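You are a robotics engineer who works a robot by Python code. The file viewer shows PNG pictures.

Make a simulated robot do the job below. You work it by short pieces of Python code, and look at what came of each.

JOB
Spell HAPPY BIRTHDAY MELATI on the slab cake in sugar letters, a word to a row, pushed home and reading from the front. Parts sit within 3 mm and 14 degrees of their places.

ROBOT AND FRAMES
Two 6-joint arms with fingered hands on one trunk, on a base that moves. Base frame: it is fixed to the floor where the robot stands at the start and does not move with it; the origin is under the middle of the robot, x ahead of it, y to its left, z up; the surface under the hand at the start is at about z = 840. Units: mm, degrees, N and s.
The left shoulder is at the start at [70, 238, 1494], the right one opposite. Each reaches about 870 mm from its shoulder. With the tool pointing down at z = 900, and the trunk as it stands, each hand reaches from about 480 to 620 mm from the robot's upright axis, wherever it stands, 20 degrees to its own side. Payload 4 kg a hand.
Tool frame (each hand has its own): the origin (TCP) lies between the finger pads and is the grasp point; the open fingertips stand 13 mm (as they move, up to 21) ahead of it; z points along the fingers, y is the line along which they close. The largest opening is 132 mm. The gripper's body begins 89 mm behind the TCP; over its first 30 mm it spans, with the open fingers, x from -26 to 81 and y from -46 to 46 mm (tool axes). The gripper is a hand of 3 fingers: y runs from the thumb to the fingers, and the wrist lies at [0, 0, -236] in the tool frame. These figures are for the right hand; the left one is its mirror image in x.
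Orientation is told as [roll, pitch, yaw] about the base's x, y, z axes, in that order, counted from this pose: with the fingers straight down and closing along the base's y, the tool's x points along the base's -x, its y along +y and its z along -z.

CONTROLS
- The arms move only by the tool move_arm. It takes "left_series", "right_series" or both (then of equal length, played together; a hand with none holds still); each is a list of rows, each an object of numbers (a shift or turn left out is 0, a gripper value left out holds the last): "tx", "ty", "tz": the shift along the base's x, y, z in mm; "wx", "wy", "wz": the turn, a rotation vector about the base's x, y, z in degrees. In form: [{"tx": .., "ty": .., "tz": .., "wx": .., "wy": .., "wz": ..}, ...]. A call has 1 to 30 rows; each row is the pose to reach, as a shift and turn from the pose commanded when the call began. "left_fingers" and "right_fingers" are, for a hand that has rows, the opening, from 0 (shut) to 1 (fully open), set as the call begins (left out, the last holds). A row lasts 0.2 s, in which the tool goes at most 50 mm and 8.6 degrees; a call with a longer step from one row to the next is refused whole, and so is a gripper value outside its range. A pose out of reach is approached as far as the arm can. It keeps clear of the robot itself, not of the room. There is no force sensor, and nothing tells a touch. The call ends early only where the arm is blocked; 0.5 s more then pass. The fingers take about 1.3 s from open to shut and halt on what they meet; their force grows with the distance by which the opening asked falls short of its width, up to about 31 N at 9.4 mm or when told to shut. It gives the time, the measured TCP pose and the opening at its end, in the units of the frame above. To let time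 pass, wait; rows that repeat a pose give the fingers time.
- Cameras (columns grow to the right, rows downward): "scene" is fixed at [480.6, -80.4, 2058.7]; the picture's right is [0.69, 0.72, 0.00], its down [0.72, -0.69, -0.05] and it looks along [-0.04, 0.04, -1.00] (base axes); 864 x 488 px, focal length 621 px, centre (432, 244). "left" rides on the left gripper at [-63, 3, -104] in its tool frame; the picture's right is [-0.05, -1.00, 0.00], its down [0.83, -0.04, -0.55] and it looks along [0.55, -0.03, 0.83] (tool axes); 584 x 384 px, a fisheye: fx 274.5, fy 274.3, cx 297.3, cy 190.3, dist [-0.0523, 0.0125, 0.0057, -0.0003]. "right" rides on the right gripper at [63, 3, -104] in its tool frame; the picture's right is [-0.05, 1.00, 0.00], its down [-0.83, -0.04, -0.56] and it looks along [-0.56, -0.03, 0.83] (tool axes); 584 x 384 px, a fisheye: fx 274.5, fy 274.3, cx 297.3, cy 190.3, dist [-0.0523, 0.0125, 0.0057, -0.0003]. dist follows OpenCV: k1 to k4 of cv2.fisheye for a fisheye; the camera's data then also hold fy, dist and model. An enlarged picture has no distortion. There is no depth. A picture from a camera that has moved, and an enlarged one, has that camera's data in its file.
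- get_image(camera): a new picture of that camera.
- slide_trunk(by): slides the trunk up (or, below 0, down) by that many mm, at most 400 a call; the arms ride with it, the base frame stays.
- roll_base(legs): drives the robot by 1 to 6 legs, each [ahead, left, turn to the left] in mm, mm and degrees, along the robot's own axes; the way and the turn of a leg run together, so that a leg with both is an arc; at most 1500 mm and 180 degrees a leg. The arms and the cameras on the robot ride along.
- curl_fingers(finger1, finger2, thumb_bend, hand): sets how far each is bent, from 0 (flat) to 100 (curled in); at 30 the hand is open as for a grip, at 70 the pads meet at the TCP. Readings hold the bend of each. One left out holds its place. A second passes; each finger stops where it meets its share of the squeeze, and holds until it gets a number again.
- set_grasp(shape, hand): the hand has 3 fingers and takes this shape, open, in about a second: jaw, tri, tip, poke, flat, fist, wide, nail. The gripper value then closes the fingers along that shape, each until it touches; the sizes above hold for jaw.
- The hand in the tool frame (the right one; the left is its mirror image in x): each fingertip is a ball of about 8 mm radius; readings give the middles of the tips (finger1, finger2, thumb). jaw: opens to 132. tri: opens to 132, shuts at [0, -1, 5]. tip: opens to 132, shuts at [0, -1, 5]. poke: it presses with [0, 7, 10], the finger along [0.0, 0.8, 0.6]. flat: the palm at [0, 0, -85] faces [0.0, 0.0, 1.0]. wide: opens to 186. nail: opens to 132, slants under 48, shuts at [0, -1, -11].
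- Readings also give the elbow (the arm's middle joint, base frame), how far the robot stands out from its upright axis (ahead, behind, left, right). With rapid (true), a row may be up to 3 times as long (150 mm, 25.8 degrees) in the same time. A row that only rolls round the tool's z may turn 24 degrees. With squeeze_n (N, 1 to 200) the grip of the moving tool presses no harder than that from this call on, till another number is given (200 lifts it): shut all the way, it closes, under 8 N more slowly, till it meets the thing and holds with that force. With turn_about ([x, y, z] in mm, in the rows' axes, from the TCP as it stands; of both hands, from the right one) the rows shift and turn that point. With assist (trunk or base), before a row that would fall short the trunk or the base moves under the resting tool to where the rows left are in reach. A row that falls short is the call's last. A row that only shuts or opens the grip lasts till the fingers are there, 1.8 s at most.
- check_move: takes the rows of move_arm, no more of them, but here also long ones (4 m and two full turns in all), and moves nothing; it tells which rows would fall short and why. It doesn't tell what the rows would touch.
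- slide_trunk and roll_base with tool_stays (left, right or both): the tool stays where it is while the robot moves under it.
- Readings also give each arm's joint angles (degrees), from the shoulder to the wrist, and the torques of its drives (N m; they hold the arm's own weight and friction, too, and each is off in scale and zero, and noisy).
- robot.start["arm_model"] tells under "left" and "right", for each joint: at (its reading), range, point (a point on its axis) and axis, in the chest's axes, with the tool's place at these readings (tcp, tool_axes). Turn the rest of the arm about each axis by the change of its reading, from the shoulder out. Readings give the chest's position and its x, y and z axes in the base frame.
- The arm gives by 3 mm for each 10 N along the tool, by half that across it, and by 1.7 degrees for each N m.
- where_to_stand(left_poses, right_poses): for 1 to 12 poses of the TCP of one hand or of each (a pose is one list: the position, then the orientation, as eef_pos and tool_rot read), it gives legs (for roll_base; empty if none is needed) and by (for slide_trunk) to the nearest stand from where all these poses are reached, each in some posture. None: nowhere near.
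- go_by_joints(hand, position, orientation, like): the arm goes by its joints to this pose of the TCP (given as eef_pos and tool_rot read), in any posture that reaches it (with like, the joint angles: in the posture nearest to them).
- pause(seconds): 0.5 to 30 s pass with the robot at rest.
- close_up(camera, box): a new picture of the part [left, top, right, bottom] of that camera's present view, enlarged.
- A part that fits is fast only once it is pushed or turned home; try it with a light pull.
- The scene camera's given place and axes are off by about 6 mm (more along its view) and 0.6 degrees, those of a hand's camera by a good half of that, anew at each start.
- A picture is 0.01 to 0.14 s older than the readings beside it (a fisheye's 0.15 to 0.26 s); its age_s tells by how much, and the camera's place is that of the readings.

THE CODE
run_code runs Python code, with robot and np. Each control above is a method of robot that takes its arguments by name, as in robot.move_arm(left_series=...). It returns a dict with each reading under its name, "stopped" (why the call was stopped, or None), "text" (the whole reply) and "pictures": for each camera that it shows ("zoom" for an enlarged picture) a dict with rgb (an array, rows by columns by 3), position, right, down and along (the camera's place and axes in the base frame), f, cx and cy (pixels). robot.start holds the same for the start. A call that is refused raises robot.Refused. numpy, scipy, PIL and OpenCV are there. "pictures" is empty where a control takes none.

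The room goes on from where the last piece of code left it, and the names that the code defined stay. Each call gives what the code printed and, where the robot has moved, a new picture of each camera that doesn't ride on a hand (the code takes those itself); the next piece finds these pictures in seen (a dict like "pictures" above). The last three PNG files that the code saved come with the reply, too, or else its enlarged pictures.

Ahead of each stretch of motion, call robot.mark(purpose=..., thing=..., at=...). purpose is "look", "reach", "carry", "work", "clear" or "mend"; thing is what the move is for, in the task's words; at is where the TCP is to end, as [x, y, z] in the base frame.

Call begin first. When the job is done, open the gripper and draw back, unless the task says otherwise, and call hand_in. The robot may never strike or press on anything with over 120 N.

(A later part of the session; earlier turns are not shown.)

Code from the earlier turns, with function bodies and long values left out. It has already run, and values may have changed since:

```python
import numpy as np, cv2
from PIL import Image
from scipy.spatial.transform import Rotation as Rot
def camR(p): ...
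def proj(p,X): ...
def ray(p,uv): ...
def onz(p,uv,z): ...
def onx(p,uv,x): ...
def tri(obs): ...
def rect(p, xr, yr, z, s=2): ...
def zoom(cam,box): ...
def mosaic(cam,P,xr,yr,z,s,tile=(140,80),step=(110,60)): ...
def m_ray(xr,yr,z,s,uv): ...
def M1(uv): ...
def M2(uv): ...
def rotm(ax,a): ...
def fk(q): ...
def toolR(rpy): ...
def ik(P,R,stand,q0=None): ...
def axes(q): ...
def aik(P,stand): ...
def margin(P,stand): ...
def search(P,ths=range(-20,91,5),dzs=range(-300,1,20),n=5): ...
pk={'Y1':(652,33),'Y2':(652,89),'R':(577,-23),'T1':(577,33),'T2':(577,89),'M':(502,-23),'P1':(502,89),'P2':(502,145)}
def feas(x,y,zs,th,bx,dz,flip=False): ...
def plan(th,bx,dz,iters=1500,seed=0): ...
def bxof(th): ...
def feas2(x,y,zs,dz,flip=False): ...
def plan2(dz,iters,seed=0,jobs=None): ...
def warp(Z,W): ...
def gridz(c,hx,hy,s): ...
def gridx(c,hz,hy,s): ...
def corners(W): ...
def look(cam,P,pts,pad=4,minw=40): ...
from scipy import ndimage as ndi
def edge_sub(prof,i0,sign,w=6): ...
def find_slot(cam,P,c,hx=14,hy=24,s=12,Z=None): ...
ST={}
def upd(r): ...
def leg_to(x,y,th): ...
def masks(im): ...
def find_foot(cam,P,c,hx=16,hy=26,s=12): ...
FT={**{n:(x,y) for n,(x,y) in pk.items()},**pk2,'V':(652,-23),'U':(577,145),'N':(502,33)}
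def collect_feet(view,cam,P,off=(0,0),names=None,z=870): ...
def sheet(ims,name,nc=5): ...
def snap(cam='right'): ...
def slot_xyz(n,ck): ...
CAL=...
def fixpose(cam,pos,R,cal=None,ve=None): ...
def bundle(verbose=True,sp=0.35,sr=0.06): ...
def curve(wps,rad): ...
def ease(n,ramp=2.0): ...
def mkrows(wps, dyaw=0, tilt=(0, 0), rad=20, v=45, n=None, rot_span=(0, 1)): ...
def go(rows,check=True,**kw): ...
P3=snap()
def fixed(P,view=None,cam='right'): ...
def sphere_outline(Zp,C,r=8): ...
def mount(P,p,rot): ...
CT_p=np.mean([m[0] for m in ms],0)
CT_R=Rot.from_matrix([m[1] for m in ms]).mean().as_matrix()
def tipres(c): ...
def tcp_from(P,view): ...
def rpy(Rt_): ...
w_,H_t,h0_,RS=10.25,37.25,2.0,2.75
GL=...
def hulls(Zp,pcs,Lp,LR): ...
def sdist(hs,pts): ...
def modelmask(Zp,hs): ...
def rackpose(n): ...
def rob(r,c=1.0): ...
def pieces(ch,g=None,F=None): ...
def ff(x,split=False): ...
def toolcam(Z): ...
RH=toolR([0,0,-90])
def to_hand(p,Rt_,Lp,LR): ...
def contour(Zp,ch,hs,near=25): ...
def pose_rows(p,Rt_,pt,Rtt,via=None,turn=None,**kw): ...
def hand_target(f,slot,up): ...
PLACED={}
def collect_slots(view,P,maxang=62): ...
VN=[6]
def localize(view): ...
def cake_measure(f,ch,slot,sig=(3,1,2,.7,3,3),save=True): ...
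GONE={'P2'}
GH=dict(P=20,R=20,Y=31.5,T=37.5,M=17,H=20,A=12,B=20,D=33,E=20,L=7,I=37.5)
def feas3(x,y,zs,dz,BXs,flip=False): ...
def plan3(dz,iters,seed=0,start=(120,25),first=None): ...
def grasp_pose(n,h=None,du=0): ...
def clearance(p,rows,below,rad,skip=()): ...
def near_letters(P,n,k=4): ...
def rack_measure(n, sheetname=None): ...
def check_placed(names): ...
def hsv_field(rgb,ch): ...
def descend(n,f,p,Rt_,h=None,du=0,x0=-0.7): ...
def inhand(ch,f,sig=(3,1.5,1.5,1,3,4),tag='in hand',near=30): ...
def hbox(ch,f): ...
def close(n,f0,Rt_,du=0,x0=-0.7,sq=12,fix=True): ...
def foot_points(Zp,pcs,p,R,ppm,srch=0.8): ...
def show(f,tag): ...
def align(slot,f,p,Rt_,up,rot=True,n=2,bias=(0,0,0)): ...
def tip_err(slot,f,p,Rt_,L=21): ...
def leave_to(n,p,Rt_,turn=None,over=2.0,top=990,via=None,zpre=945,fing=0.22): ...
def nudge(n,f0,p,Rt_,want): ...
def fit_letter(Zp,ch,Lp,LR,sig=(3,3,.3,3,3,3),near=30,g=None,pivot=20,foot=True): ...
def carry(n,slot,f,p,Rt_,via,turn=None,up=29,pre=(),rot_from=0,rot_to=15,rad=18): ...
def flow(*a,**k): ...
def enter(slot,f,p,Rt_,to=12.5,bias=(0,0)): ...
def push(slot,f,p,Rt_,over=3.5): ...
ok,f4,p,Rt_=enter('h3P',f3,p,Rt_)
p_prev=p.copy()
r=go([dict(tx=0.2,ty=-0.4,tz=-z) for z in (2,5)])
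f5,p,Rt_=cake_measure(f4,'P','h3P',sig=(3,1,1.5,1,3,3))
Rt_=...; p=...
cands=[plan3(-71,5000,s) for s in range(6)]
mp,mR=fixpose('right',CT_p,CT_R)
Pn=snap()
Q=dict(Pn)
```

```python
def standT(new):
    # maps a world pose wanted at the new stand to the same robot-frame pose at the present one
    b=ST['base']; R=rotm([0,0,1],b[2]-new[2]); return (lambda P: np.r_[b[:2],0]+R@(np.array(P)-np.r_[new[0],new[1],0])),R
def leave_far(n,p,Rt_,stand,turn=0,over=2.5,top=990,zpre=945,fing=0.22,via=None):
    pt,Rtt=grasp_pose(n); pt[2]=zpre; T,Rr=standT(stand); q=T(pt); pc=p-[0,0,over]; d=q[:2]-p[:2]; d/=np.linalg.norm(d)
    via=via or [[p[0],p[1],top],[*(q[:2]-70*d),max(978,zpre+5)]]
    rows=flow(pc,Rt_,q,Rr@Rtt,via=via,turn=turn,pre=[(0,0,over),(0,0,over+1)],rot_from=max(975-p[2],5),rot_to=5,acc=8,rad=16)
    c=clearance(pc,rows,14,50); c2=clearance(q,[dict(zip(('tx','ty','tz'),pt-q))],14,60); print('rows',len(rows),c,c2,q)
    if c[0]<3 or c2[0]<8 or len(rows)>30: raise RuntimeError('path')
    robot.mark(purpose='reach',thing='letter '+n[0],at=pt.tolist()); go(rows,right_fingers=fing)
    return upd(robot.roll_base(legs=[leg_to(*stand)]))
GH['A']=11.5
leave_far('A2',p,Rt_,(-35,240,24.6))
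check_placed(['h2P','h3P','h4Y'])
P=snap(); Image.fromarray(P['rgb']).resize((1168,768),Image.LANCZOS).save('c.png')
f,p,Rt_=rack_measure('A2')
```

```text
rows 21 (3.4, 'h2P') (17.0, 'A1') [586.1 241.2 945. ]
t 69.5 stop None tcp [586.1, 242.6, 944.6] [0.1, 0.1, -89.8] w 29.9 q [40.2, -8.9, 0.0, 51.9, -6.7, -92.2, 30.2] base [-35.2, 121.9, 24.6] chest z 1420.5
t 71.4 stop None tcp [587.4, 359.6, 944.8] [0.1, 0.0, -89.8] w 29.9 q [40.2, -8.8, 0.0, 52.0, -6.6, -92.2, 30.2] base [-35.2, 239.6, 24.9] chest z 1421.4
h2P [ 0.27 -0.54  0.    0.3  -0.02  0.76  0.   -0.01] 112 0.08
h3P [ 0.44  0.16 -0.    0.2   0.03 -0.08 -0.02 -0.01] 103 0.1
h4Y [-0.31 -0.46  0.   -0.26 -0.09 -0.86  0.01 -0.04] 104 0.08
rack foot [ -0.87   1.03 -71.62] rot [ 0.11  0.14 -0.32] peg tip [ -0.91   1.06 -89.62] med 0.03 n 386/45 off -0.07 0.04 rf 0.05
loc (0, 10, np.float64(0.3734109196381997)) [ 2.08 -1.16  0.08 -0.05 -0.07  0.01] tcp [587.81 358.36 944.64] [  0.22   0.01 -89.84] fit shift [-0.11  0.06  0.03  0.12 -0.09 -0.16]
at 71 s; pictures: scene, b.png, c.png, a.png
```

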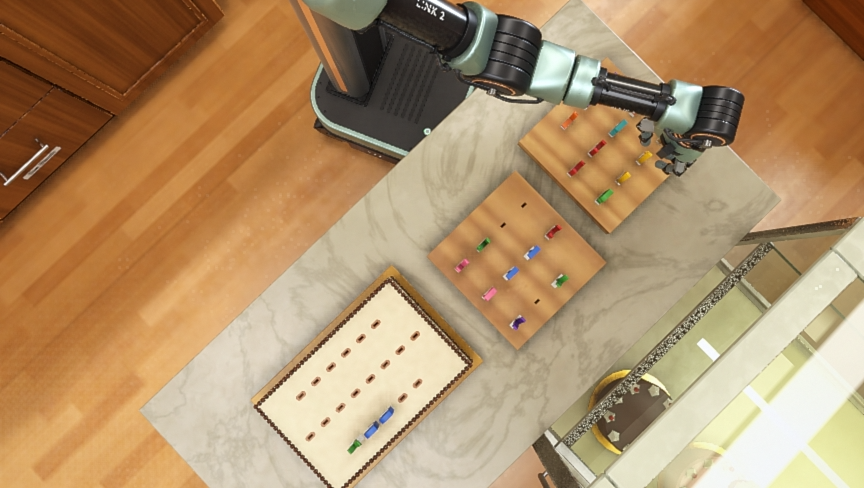

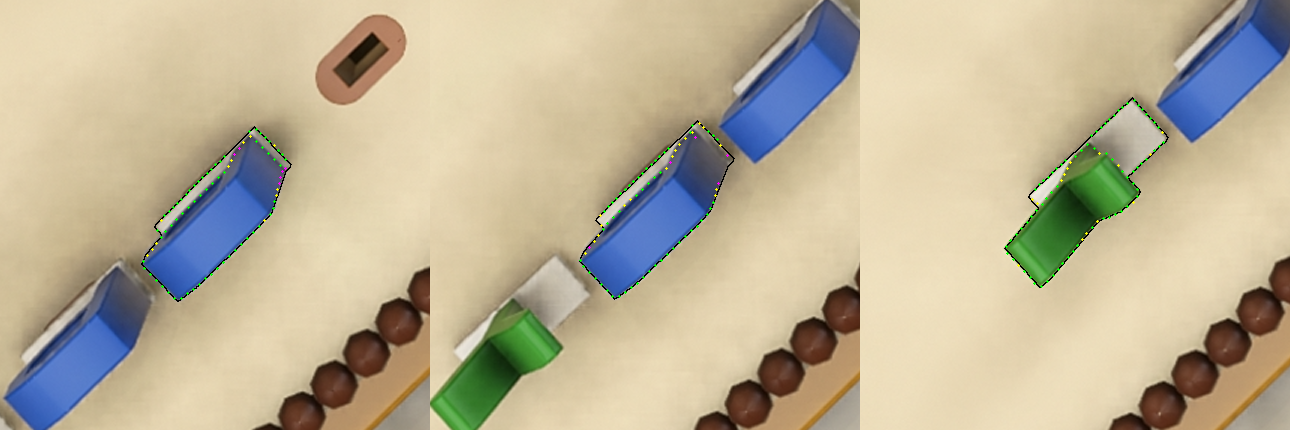

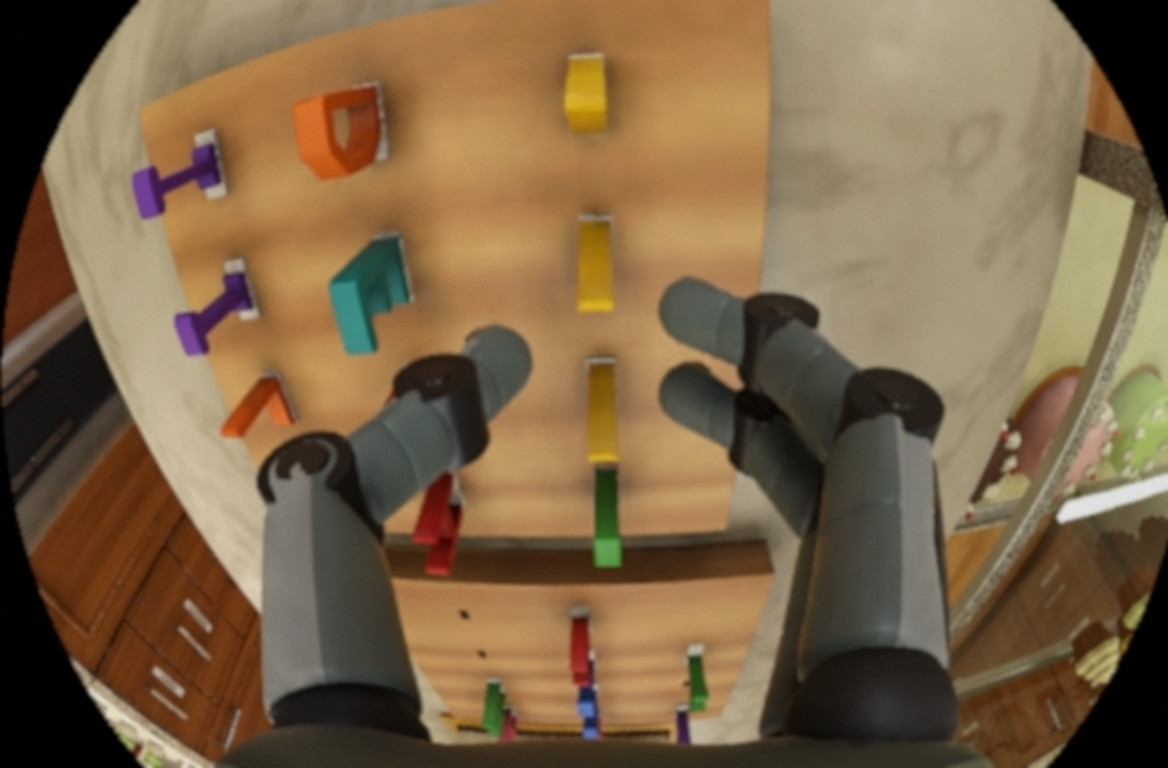

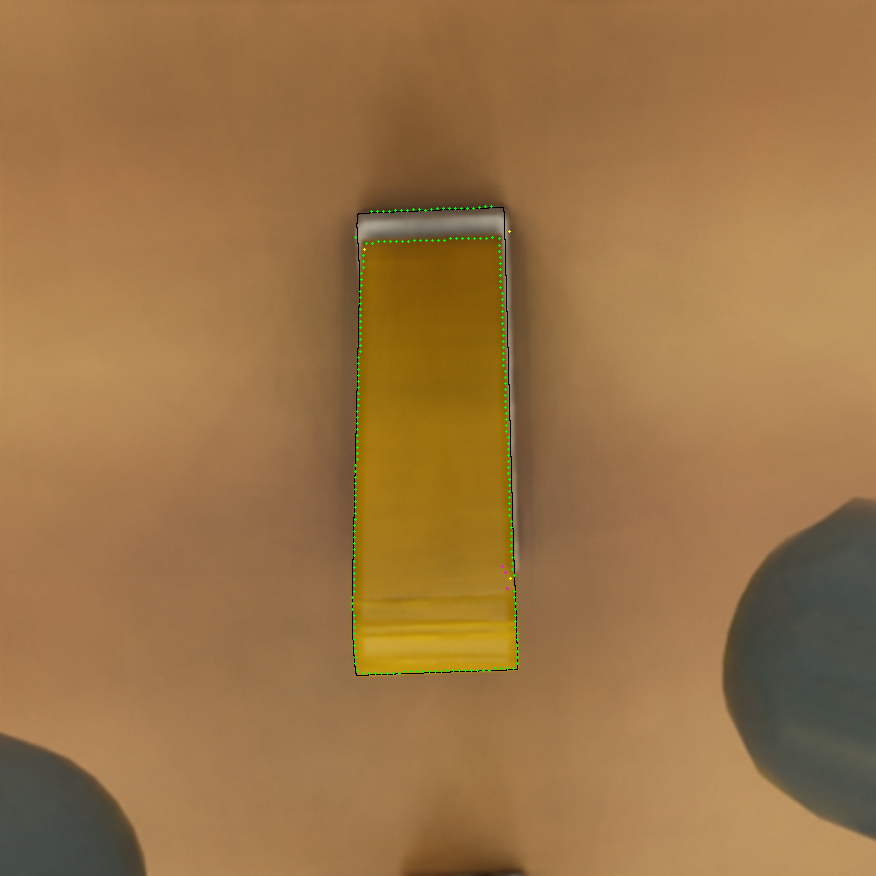

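```python
def faces(names,name='b.png'):
    view=f'R{VN[0]:03d}'; Pf=fixed(snap(),view); ims=[]
    for n in names:
        Lp,LR=rackpose(n) if n in FT else (slot_xyz(n,CAL['ck'])+[0,0,2.3],np.eye(3)); sg=np.sign(Pf['position'][0]-Lp[0]); c=Lp+[5*sg,0,20]
        W=gridx(c,26,18,11); Zz=fixed(look('right',Pf,corners(W)),view); im=warp(Zz,W).copy(); ch=n[0] if n in FT else n[-1]
        for k in range(-15,16,5): cv2.line(im,(198+k*11,0),(198+k*11,572),(255,255,255) if k else (255,0,0),1)
        for k in range(-20,21,5): cv2.line(im,(0,286+k*11),(396,286+k*11),(255,255,255) if abs(k)!=20 else (255,0,0),1)
        for pc in pieces(ch):
            q=pc@LR.T; q=np.c_[198-q[:,1]*11,286-(q[:,2]-20)*11].astype(np.int32); cv2.polylines(im,[cv2.convexHull(q)],True,(0,0,0),1)
        ims.append(im)
    sheet(ims,name,len(ims))
faces(['D','E','I1','L'])
```

```text
at 71 s; pictures: b.png
```

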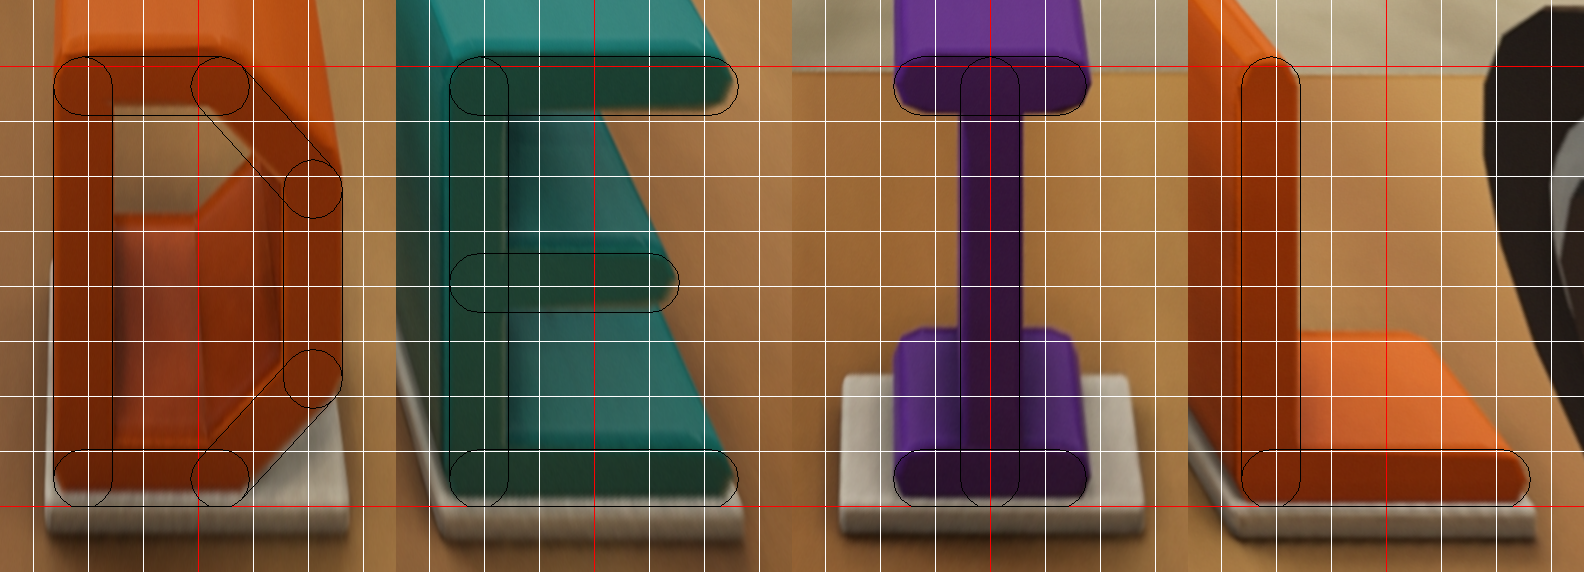

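```python
GL['D']=[[(-w_,h0_),(-w_,H_t),(3,H_t),(w_,29),(w_,10.5),(3,h0_),(-w_,h0_)]]
GH.update(D=33.7,E=38.3,I=38.5,T=38.3,L=7.0,H=20.3,B=20.3,R=21,Y=31)
def descend(n,f,p,Rt_,h=None,du=0,x0=-1.6,dz=0.5):
    h=GH[n[0]] if h is None else h; A=Rt_@RH.T
    Lp=p+A@f['p']; Rtt=toolR([0,0,90 if n in pk else -90]); At=Rtt@RH.T
    pt=Lp-At@np.array([x0,du,-(h+4.5)])
    if np.linalg.norm(Rot.from_matrix(Rtt@Rt_.T).as_rotvec(degrees=True))<1.0: Rtt=Rt_; pt=Lp-A@np.array([x0,du,-(h+4.5)])
    pt[2]+=dz
    rows=flow(p,Rt_,pt,Rtt,via=[[pt[0],pt[1],max(p[2]-14,pt[2]+5)]],rad=6,v=20,v0=16,v1=6,rot_to=max(p[2]-pt[2]-14,0))
    robot.mark(purpose='reach',thing='letter '+n[0],at=pt.tolist()); return go(rows)
def grasp(n,f,p,Rt_,du=0,x0=-1.6,tol=(1.4,1.3,1.2),sq=12):
    descend(n,f,p,Rt_,du=du,x0=x0); f0,p,Rt_=rack_measure(n); want=np.array([x0,du,-GH[n[0]]-4.5])
    if (np.abs(f0['p']-want)>tol).any(): print('nudge',f0['p']-want); f0,p,Rt_=nudge(n,f0,p,Rt_,want)
    robot.mark(purpose='reach',thing='letter '+n[0],at=p.tolist())
    r=upd(robot.move_arm(right_series=[dict(tx=0,ty=0,tz=0)],right_fingers=0.0,squeeze_n=sq)); print(r['right_fingertips'])
    f1=inhand(n[0],f0,sig=(3,1,.3,1,4,4),tag='shut'); Image.fromarray(f1['im']).save('a.png'); GONE.add(n)
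    return f1,p,Rt_
f1,p,Rt_=grasp('A2',f,p,Rt_)
```

```text
t 72.8 stop None tcp [587.1, 360.6, 888.4] [0.0, 0.1, -89.9] w 29.9 q [43.8, -8.1, 0.0, 35.5, -5.8, -79.4, 31.4] base [-35.2, 239.4, 24.9] chest z 1421.0
rack foot [ -1.32   2.92 -16.79] rot [-0.06  0.02 -0.13] peg tip [ -1.33   2.91 -34.79] med 0.03 n 520/52 off -0.06 0.02 rf 0.01
loc (0, 7, np.float64(0.4958746080325657)) [ 2.17 -3.66  0.11 -0.12 -0.06  0.13] tcp [588.43 357.03 889.65] [  0.14  -0.05 -89.68] fit shift [-0.21  0.67 -0.13 -0.11 -0.12  0.18]
nudge [ 0.28  2.92 -0.79]
t 73.3 stop None tcp [589.2, 363.3, 888.1] [0.2, 0.1, -89.9] w 29.9 q [44.6, -8.2, 0.0, 33.9, -5.9, -78.6, 31.7] base [-35.2, 239.4, 24.9] chest z 1421.0
rack foot [ -1.72   1.37 -15.69] rot [-0.08  0.04 -0.14] peg tip [ -1.73   1.34 -33.69] med 0.03 n 466/47 off -0.07 0.01 rf 0.02
loc (0, 6, np.float64(0.4323410106414591)) [ 1.87 -4.29  0.1  -0.14 -0.05  0.15] tcp [589.07 358.73 888.52] [  0.05  -0.04 -89.67] fit shift [ 0.06  0.82 -0.15 -0.12 -0.01  0.19]
t 74.8 stop None tcp [589.0, 363.7, 888.1] [0.2, 0.1, -89.9] w 4.4 q [44.7, -8.3, 0.0, 33.7, -5.9, -78.5, 31.7] base [-35.2, 239.4, 24.9] chest z 1421.0
[[11.6, 12.2, 6.0], [-12.6, 11.7, 4.4], [-0.2, -12.3, 5.0]]
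shut foot [ -1.06  -0.08 -15.67] rot [-1.31  3.   -1.46] peg tip [ -2.    -0.48 -33.64] med 0.08 n 407/40 off -0.08 0.05 rf 0.08
at 75 s; pictures: scene, a.png
```

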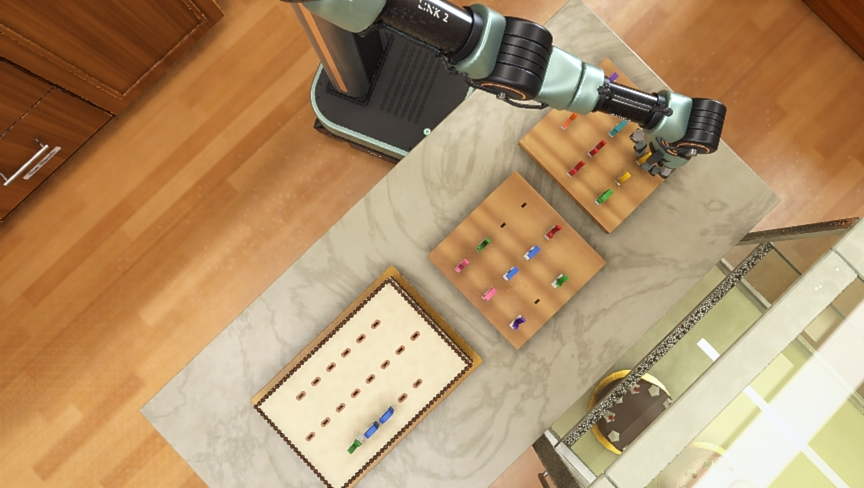

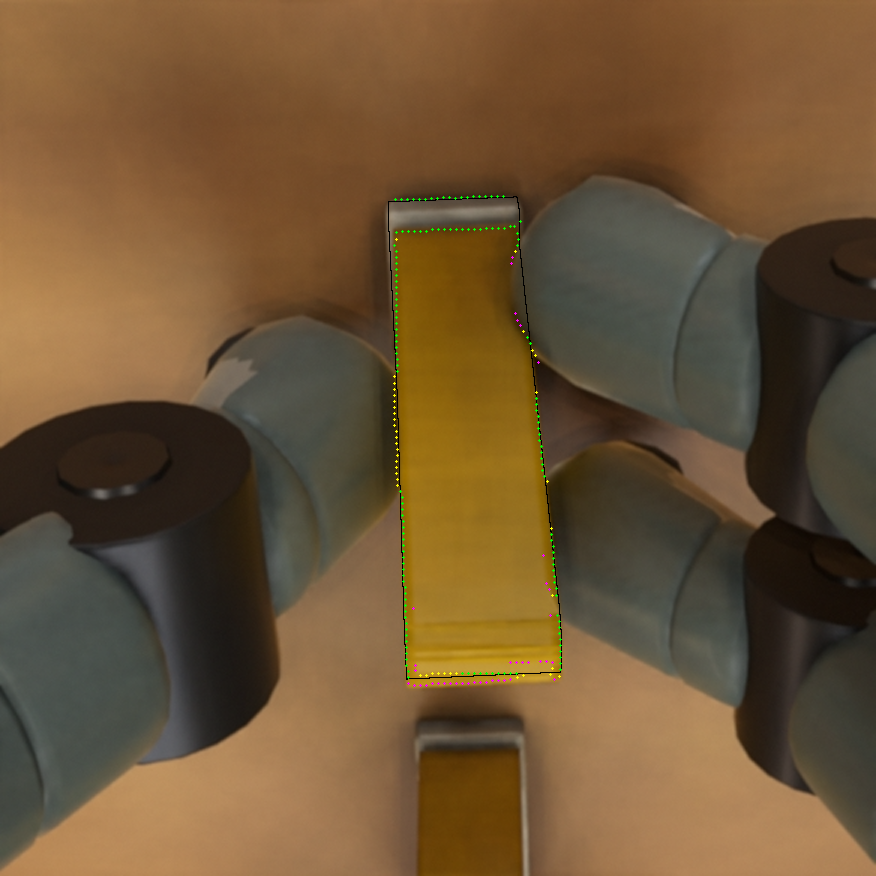

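```python
_hf=hsv_field
def hsv_field(rgb,ch):
    if ch=='A':
        f=ndi.gaussian_filter(rgb.astype(float),(.7,.7,0))+2; return (f[...,1]-f[...,2])/f.sum(2)-0.185
    return _hf(rgb,ch)
f1=inhand('A',f1,sig=(3,1,.3,2,4,4))
carry('A2','h1A',f1,p,Rt_,[[p[0],p[1],975],[None,-240,985]],turn=0,rot_from=50,rot_to=10,rad=14)
f3,p,Rt_=cake_measure(f1,'A','h1A',sig=(3,1,1.5,1,4,5))
```

```text
in hand foot [ -1.34   0.09 -15.6 ] rot [ 0.12  3.49 -2.51] peg tip [ -2.44   0.15 -33.56] med 0.07 n 363/46 off 0.05 0.03 rf 0.03
rows 22 clear letter (19.3, 'A3') fingers (44.3, 'A3')
t 80.2 stop None tcp [590.9, -277.1, 959.0] [3.6, -0.1, -88.0] w 6.0 q [2.3, 64.3, 0.0, 51.3, 68.8, -72.4, -12.8] base [-35.2, 239.4, 24.9] chest z 1420.3
[[11.5, 11.6, 5.6], [-11.9, 10.8, 4.4], [-0.1, -11.3, 3.4]]
in hand foot [  0.01  -0.23 -14.99] rot [ 0.33  4.03 -2.93] peg tip [ -1.26  -0.1  -32.95] med 0.06 n 195/33 off -0.01 -0.02 rf -0.08
loc (10, 0, np.float64(0.21632110147392813)) tcp [ 590.34 -276.8   959.01] [  3.59  -0.06 -87.98] | foot-slot [-0.73  4.42 30.31] tip-slot [-0.89  4.55 10.31] rot [ 0.35  0.45 -0.65]
at 80 s; pictures: scene, a.png
```

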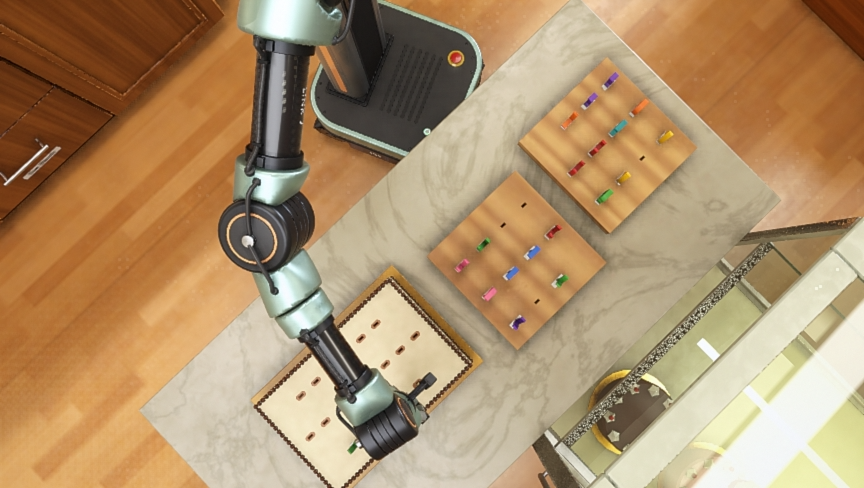

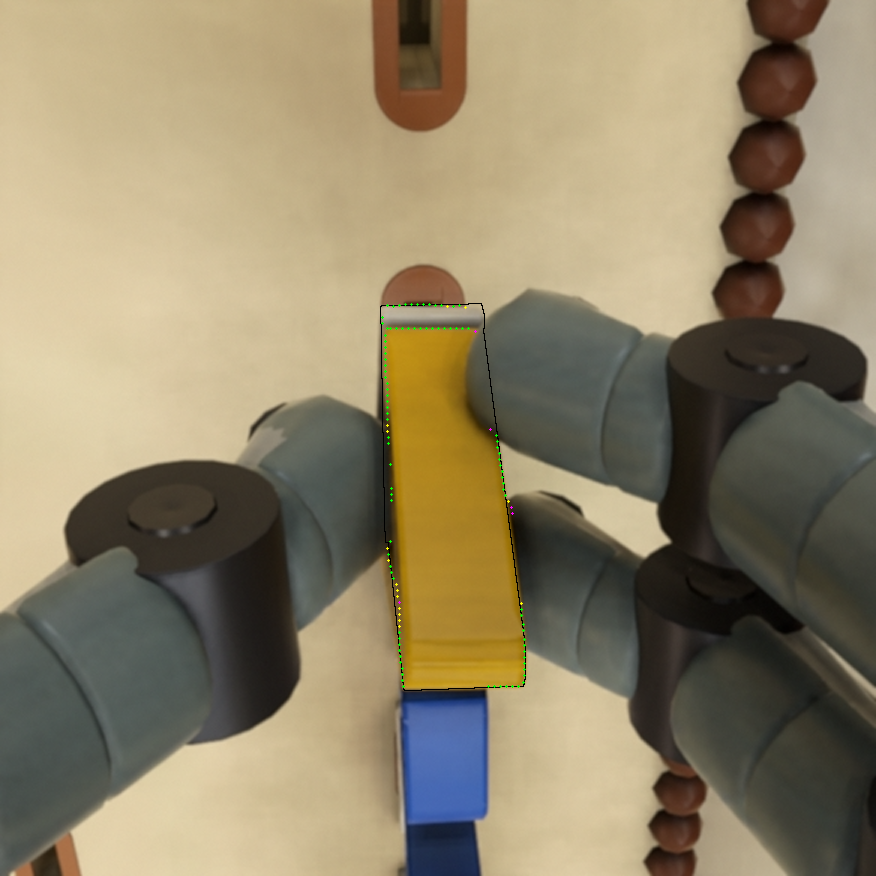

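```python
def enter(slot,f,p,Rt_,to=11.5,bias=(0,0)):
    e=tip_err(slot,f,p,Rt_); e[:2]-=bias; up=tip_err(slot,f,p,Rt_,3)[2]; D=up-to
    d0=max(up-21.5,0.8); zs=[d0*.55,d0] if d0>2.5 else [d0]
    if np.hypot(*e[:2])>0.8: zs.append(d0+1.0)
    k=int(np.ceil((D-zs[-1])/3.5)); zs+=list(np.linspace(zs[-1],D,k+1)[1:])
    robot.mark(purpose='work',thing='letter '+slot[-1],at=(p-[e[0],e[1],up+1]).tolist())
    r=go([dict(tx=float(-e[0]),ty=float(-e[1]),tz=float(-z)) for z in zs]); print(r['right_fingertips'],r['right_joint torques'])
    g,p2,R2_=cake_measure(f,slot[-1],slot,sig=(3,.7,.7,.7,3,3)); print('asked',-e[:2],-D,'moved',p2-p)
    ok=tip_err(slot,g,p2,R2_,3)[2]<to+2.2 and abs(g['p'][2]-f['p'][2])<1.3 and np.abs(tip_err(slot,g,p2,R2_,18)[:2]).max()<1.4
    return ok,g,p2,R2_
def push(slot,f,p,Rt_,over=3.5):
    e=tip_err(slot,f,p,Rt_,3); A=Rt_@RH.T; up=e[2]+1.0
    g=p+A@(f['p']+f['R']@[0,0,-f['p'][2]-4.5])-slot_xyz(slot,CAL['ck'])
    s=-np.clip(0.6*g[:2],-1.2,1.2); k=int(np.ceil((up+over)/3.6)); zs=list(np.linspace(0,up+over,k+1)[1:])+[up+over]
    robot.mark(purpose='work',thing='letter '+slot[-1],at=(p+[s[0],s[1],-up]).tolist())
    r=go([dict(tx=float(s[0]*min(1,(i+1)/2)),ty=float(s[1]*min(1,(i+1)/2)),tz=float(-z)) for i,z in enumerate(zs)]); print(r['right_fingertips'],r['right_joint torques'])
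    g,p2,R2_=cake_measure(f,slot[-1],slot,sig=(3,.7,1.5,.7,3,3)); short=(p2-p)[2]+up+over; print('moved',p2-p,'short',short)
    return tip_err(slot,g,p2,R2_,3)[2]<0.3,g,p2,R2_,short
def insert(slot,n,f,p,Rt_):
    for k in range(3):
        e=tip_err(slot,f,p,Rt_); rv=Rot.from_matrix(rotm([0,0,1],-CAL['ck'][3])@Rt_@RH.T@f['R']).as_rotvec(degrees=True)
        rot=(np.abs(rv)>[1.6,1.6,2.0]).any()
        if not rot and np.abs(e[:2]).max()<2.3: break
        if k==2: print('not settled'); return False,f,p,Rt_,0
        align(slot,f,p,Rt_,23.5-1.5*k,rot=rot); f,p,Rt_=cake_measure(f,slot[-1],slot,sig=(3,.7,.7,.7,3,3))
    ok,f,p,Rt_=enter(slot,f,p,Rt_)
    if not ok: print('ENTER?'); return False,f,p,Rt_,0
    ok,f,p,Rt_,short=push(slot,f,p,Rt_); print('HOME' if ok else 'NOT HOME')
    if ok: PLACED[slot]=n
    return ok,f,p,Rt_,short
ok,f,p,Rt_,short=insert('h1A','A2',f3,p,Rt_)
```

```text
t 81.0 stop None tcp [593.8, -281.7, 953.6] [3.6, -0.1, -88.0] w 6.0 q [5.3, 62.6, 0.0, 47.8, 66.6, -72.6, -15.3] base [-35.2, 239.4, 24.9] chest z 1420.3
[[11.5, 11.6, 5.6], [-11.9, 10.8, 4.4], [-0.1, -11.3, 3.4]]
in hand foot [  0.    -0.23 -15.01] rot [ 0.4   4.11 -2.75] peg tip [ -1.29  -0.07 -32.97] med 0.07 n 178/21 off -0.02 -0.01 rf -0.09
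loc (11, 0, np.float64(0.2412230845182565)) tcp [ 592.24 -280.07  953.54] [  3.52  -0.03 -87.97] | foot-slot [ 1.14  1.17 24.82] tip-slot [0.93 1.33 4.83] rot [ 0.45  0.6  -0.46]
t 82.6 stop None tcp [590.9, -283.1, 937.5] [3.6, -0.1, -88.0] w 6.1 q [7.2, 60.6, 0.0, 44.9, 64.6, -71.6, -17.2] base [-35.2, 239.4, 24.9] chest z 1420.3
[[11.5, 11.6, 5.6], [-11.9, 10.8, 4.4], [-0.1, -11.3, 3.4]] [4.49, 11.43, -0.43, 2.06, -0.03, -0.05, 0.1]
in hand foot [  0.16  -0.17 -14.85] rot [ 0.57  3.06 -2.96] peg tip [ -0.79   0.03 -32.83] med 0.07 n 212/35 off 0.02 0.01 rf 0.03
loc (11, 0, np.float64(0.21233415247354595)) tcp [ 591.14 -281.69  940.38] [  3.6   -0.08 -87.98] | foot-slot [ 0.28 -0.4  11.83] tip-slot [ 0.47 -0.19 -8.17] rot [ 0.59 -0.54 -0.67]
asked [-0.95 -1.31] -13.323788769198018 moved [ -1.09  -1.62 -13.17]
t 84.2 stop None tcp [591.6, -282.1, 925.7] [3.7, -0.2, -88.0] w 6.5 q [10.3, 58.5, 0.0, 41.0, 61.8, -70.7, -19.4] base [-35.2, 239.3, 24.9] chest z 1420.2
[[11.8, 11.9, 3.4], [-12.1, 10.2, 4.8], [-0.4, -10.4, 3.6]] [3.4, 9.12, -0.55, 1.24, 0.06, -0.32, -0.02]
in hand foot [  0.2   -0.74 -14.05] rot [ 0.11  3.06 -3.48] peg tip [ -0.76  -0.68 -32.02] med 0.09 n 224/34 off 0.06 0.01 rf 0.07
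loc (10, 0, np.float64(0.23137936513093496)) tcp [ 591.19 -281.28  926.48] [  3.7   -0.18 -87.98] | foot-slot [ 0.36 -0.6  -1.26] tip-slot [  0.59  -0.59 -21.26] rot [ 0.05 -0.65 -1.21]
moved [  0.05   0.41 -13.9 ] short 2.432699221123471
HOME
at 84 s; pictures: scene, a.png
```

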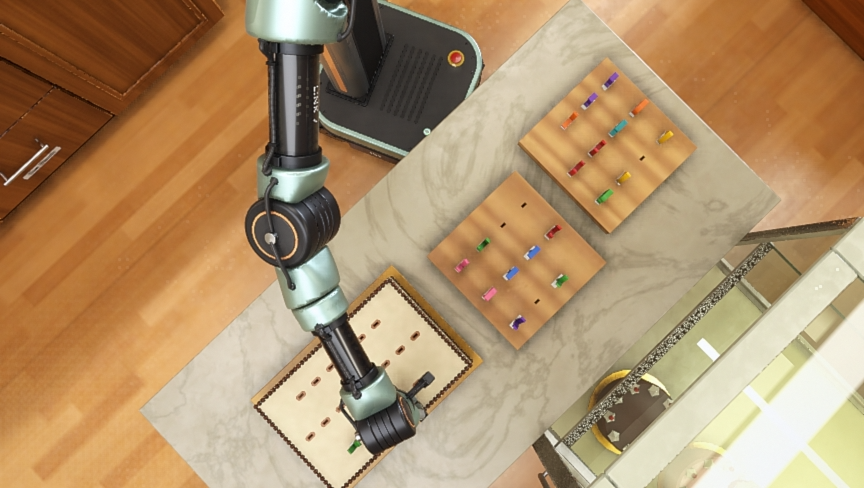

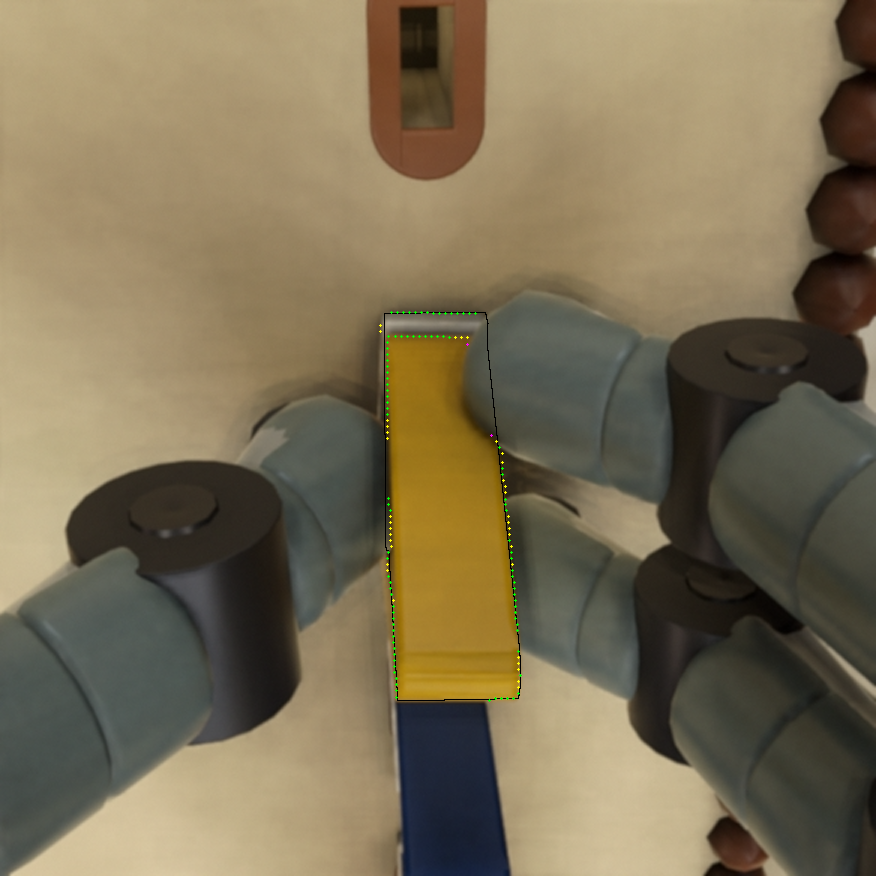

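```python
leave_to('H1',p,Rt_,turn=0,over=short,top=992)
check_placed(['h1A'])
f,p,Rt_=rack_measure('H1')
faces(['A3','B','L'],'c.png')
f1,p,Rt_=grasp('H1',f,p,Rt_,x0=-1.2)
```

```text
rows 21 (10.3, 'h1A')
t 89.4 stop None tcp [512.8, 302.2, 943.2] [-0.2, 0.2, -90.0] w 28.6 q [20.5, -9.1, 0.0, 83.1, -8.4, -103.6, 26.1] base [-35.2, 239.4, 24.9] chest z 1421.4
h1A [-0.07 -0.32 -0.01  0.29  0.03 -2.81 -0.15 -0.  ] 97 0.09
rack foot [ -0.19   3.83 -70.61] rot [-0.34 -0.24  0.14] peg tip [ -0.12   3.72 -88.61] med 0.03 n 414/39 off -0.05 0.02 rf 0.06
loc (0, 4, np.float64(0.3990724851608072)) [ 1.28 -2.31 -0.2  -0.09 -0.05  0.04] tcp [513.23 300.42 943.45] [ -0.22   0.13 -89.9 ] fit shift [-0.14  0.88 -0.13 -0.22 -0.01  0.24]
t 90.8 stop None tcp [513.6, 307.4, 898.3] [-0.3, 0.2, -90.1] w 28.6 q [20.3, -8.7, 0.0, 75.0, -7.8, -95.6, 27.2] base [-35.2, 239.4, 24.9] chest z 1421.4
rack foot [ -1.67   1.1  -24.99] rot [-0.38 -0.31  0.15] peg tip [ -1.57   0.98 -42.99] med 0.03 n 443/46 off -0.11 0.01 rf 0.02
loc (0, 4, np.float64(0.7055377434189283)) [ 2.12 -2.76 -0.6  -0.08 -0.07  0.05] tcp [513.58 303.59 897.47] [ -0.31   0.13 -90.02] fit shift [-1.12  1.23 -0.5  -0.25 -0.    0.13]
t 92.5 stop None tcp [513.4, 307.6, 898.4] [-0.2, 0.2, -90.0] w 6.5 q [20.3, -8.7, 0.0, 75.1, -7.9, -95.6, 27.2] base [-35.2, 239.4, 24.9] chest z 1421.4
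[[11.8, 10.0, 4.7], [-12.0, 11.1, 6.0], [-0.3, -12.2, 4.1]]
shut foot [ -1.38   0.58 -24.88] rot [-0.18  1.71  4.1 ] peg tip [ -1.91   0.51 -42.87] med 0.05 n 328/43 off -0.04 0.05 rf 0.05
at 93 s; pictures: scene, b.png, c.png, a.png
```

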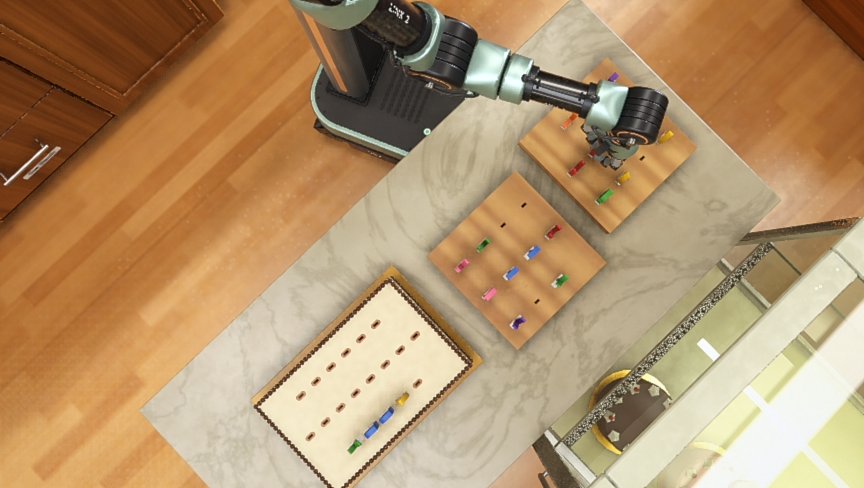

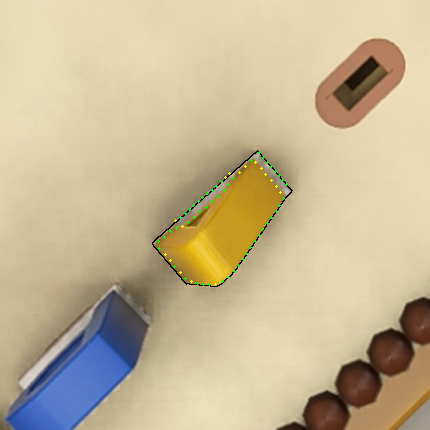

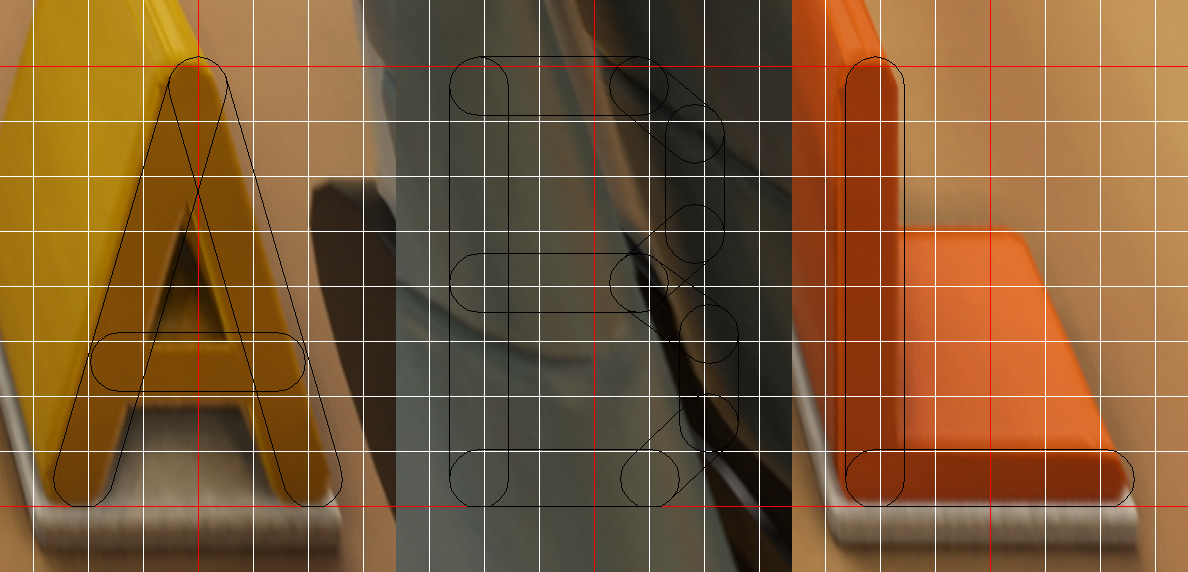

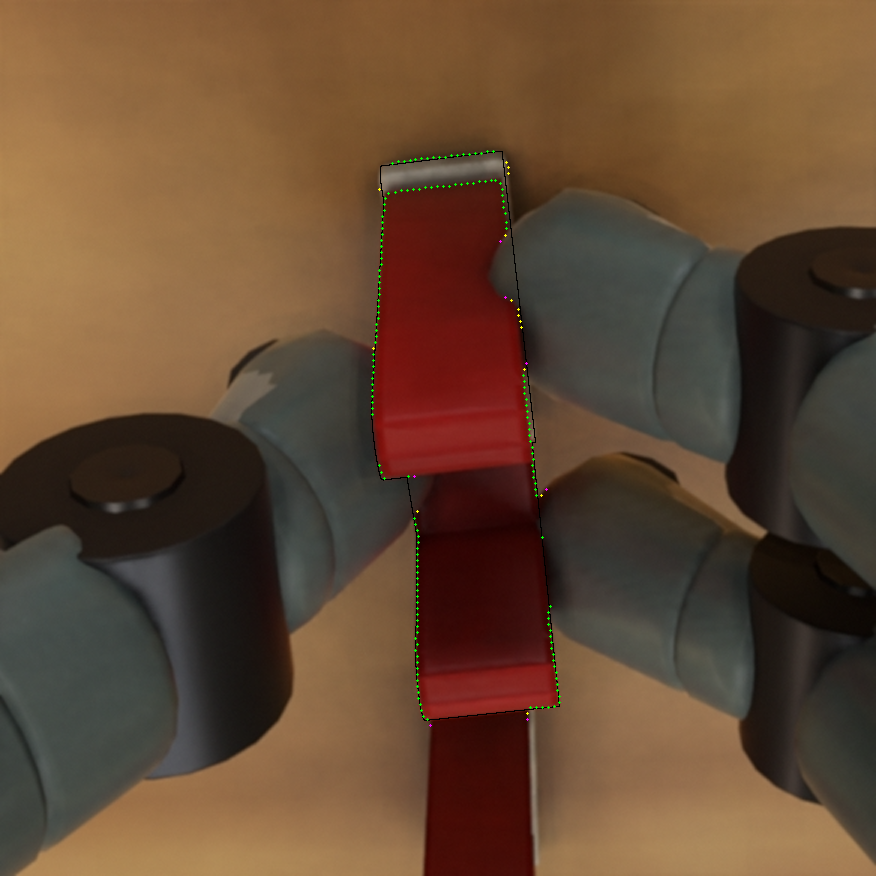

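```python
GL['A']=[[(-w_,h0_),(0,H_t),(w_,h0_)],[(-7,11.7),(7,11.7)]]; GH['A']=11.2
pc=ST['p'].copy()
carry('H1','h0H',f1,pc,Rt_,[[pc[0],pc[1],978],[None,-200,992]],turn=0,rot_from=50,rot_to=10,rad=14,up=27)
f3,p,Rt_=cake_measure(f1,'H','h0H',sig=(3,1,1.2,1,4,5)); Image.fromarray(f3['im']).save('b.png')
if f3['med']<0.13: ok,f,p,Rt_,short=insert('h0H','H1',f3,p,Rt_)
```

```text
rows 20 clear letter (14.2, 'H2') fingers (49.2, 'H2')
t 97.6 stop None tcp [593.7, -246.4, 965.5] [1.9, 0.2, -94.0] w 5.7 q [2.1, 63.7, 0.0, 57.2, 66.7, -75.8, -0.9] base [-35.2, 239.4, 24.9] chest z 1420.6
[[11.7, 8.7, 6.3], [-12.0, 11.1, 6.0], [-0.3, -12.2, 4.1]]
in hand foot [ -1.89   0.35 -25.26] rot [-0.44  3.28  4.18] peg tip [ -2.91   0.17 -43.23] med 0.05 n 232/25 off -0.10 0.02 rf 0.07
loc (9, 0, np.float64(0.16282157092759392)) tcp [ 591.99 -245.81  965.15] [  1.95   0.3  -94.05] | foot-slot [-1.23 -1.56 26.1 ] tip-slot [-1.69 -1.61  6.11] rot [-0.17  1.33  0.37]
t 99.1 stop None tcp [593.4, -244.1, 951.5] [1.9, 0.2, -94.1] w 5.7 q [4.3, 61.2, 0.0, 54.6, 64.0, -75.5, -2.5] base [-35.2, 239.4, 24.9] chest z 1420.6
[[11.7, 8.7, 6.3], [-12.0, 11.1, 6.0], [-0.3, -12.2, 4.1]] [5.58, 10.84, -0.69, 1.92, -0.07, 0.04, 0.01]
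in hand foot [ -1.9    0.42 -25.09] rot [-0.18  3.2   4.35] peg tip [ -2.9    0.32 -43.06] med 0.07 n 231/30 off -0.10 0.03 rf 0.06
loc (8, 0, np.float64(0.16169487234720317)) tcp [ 593.33 -243.75  952.46] [  1.92   0.33 -94.04] | foot-slot [ 0.09  0.6  13.59] tip-slot [-0.35  0.64 -6.4 ] rot [0.12 1.27 0.55]
asked [1.64 1.61] -14.604510433099563 moved [  1.33   2.06 -12.69]
t 100.6 stop None tcp [593.4, -244.3, 936.3] [2.2, 0.2, -94.0] w 6.0 q [6.5, 58.9, 0.0, 51.5, 61.4, -74.5, -4.4] base [-35.2, 239.3, 24.9] chest z 1421.8
[[12.4, 8.8, 5.1], [-12.0, 11.1, 6.0], [-0.3, -12.2, 4.1]] [4.3, 8.33, -0.67, 0.98, 0.1, -0.24, 0.0]
in hand foot [ -1.57   0.49 -24.21] rot [-0.02  2.26  4.26] peg tip [ -2.28   0.45 -42.2 ] med 0.06 n 283/30 off -0.07 0.05 rf 0.11
loc (9, 0, np.float64(0.233723854927278)) tcp [ 592.68 -243.96  937.35] [  2.05   0.23 -94.01] | foot-slot [-0.15  0.39 -0.64] tip-slot [ -0.22   0.44 -20.64] rot [0.14 0.2  0.5 ]
moved [ -0.65  -0.22 -15.11] short 2.981312166055318
HOME
at 101 s; pictures: scene, b.png, a.png
```

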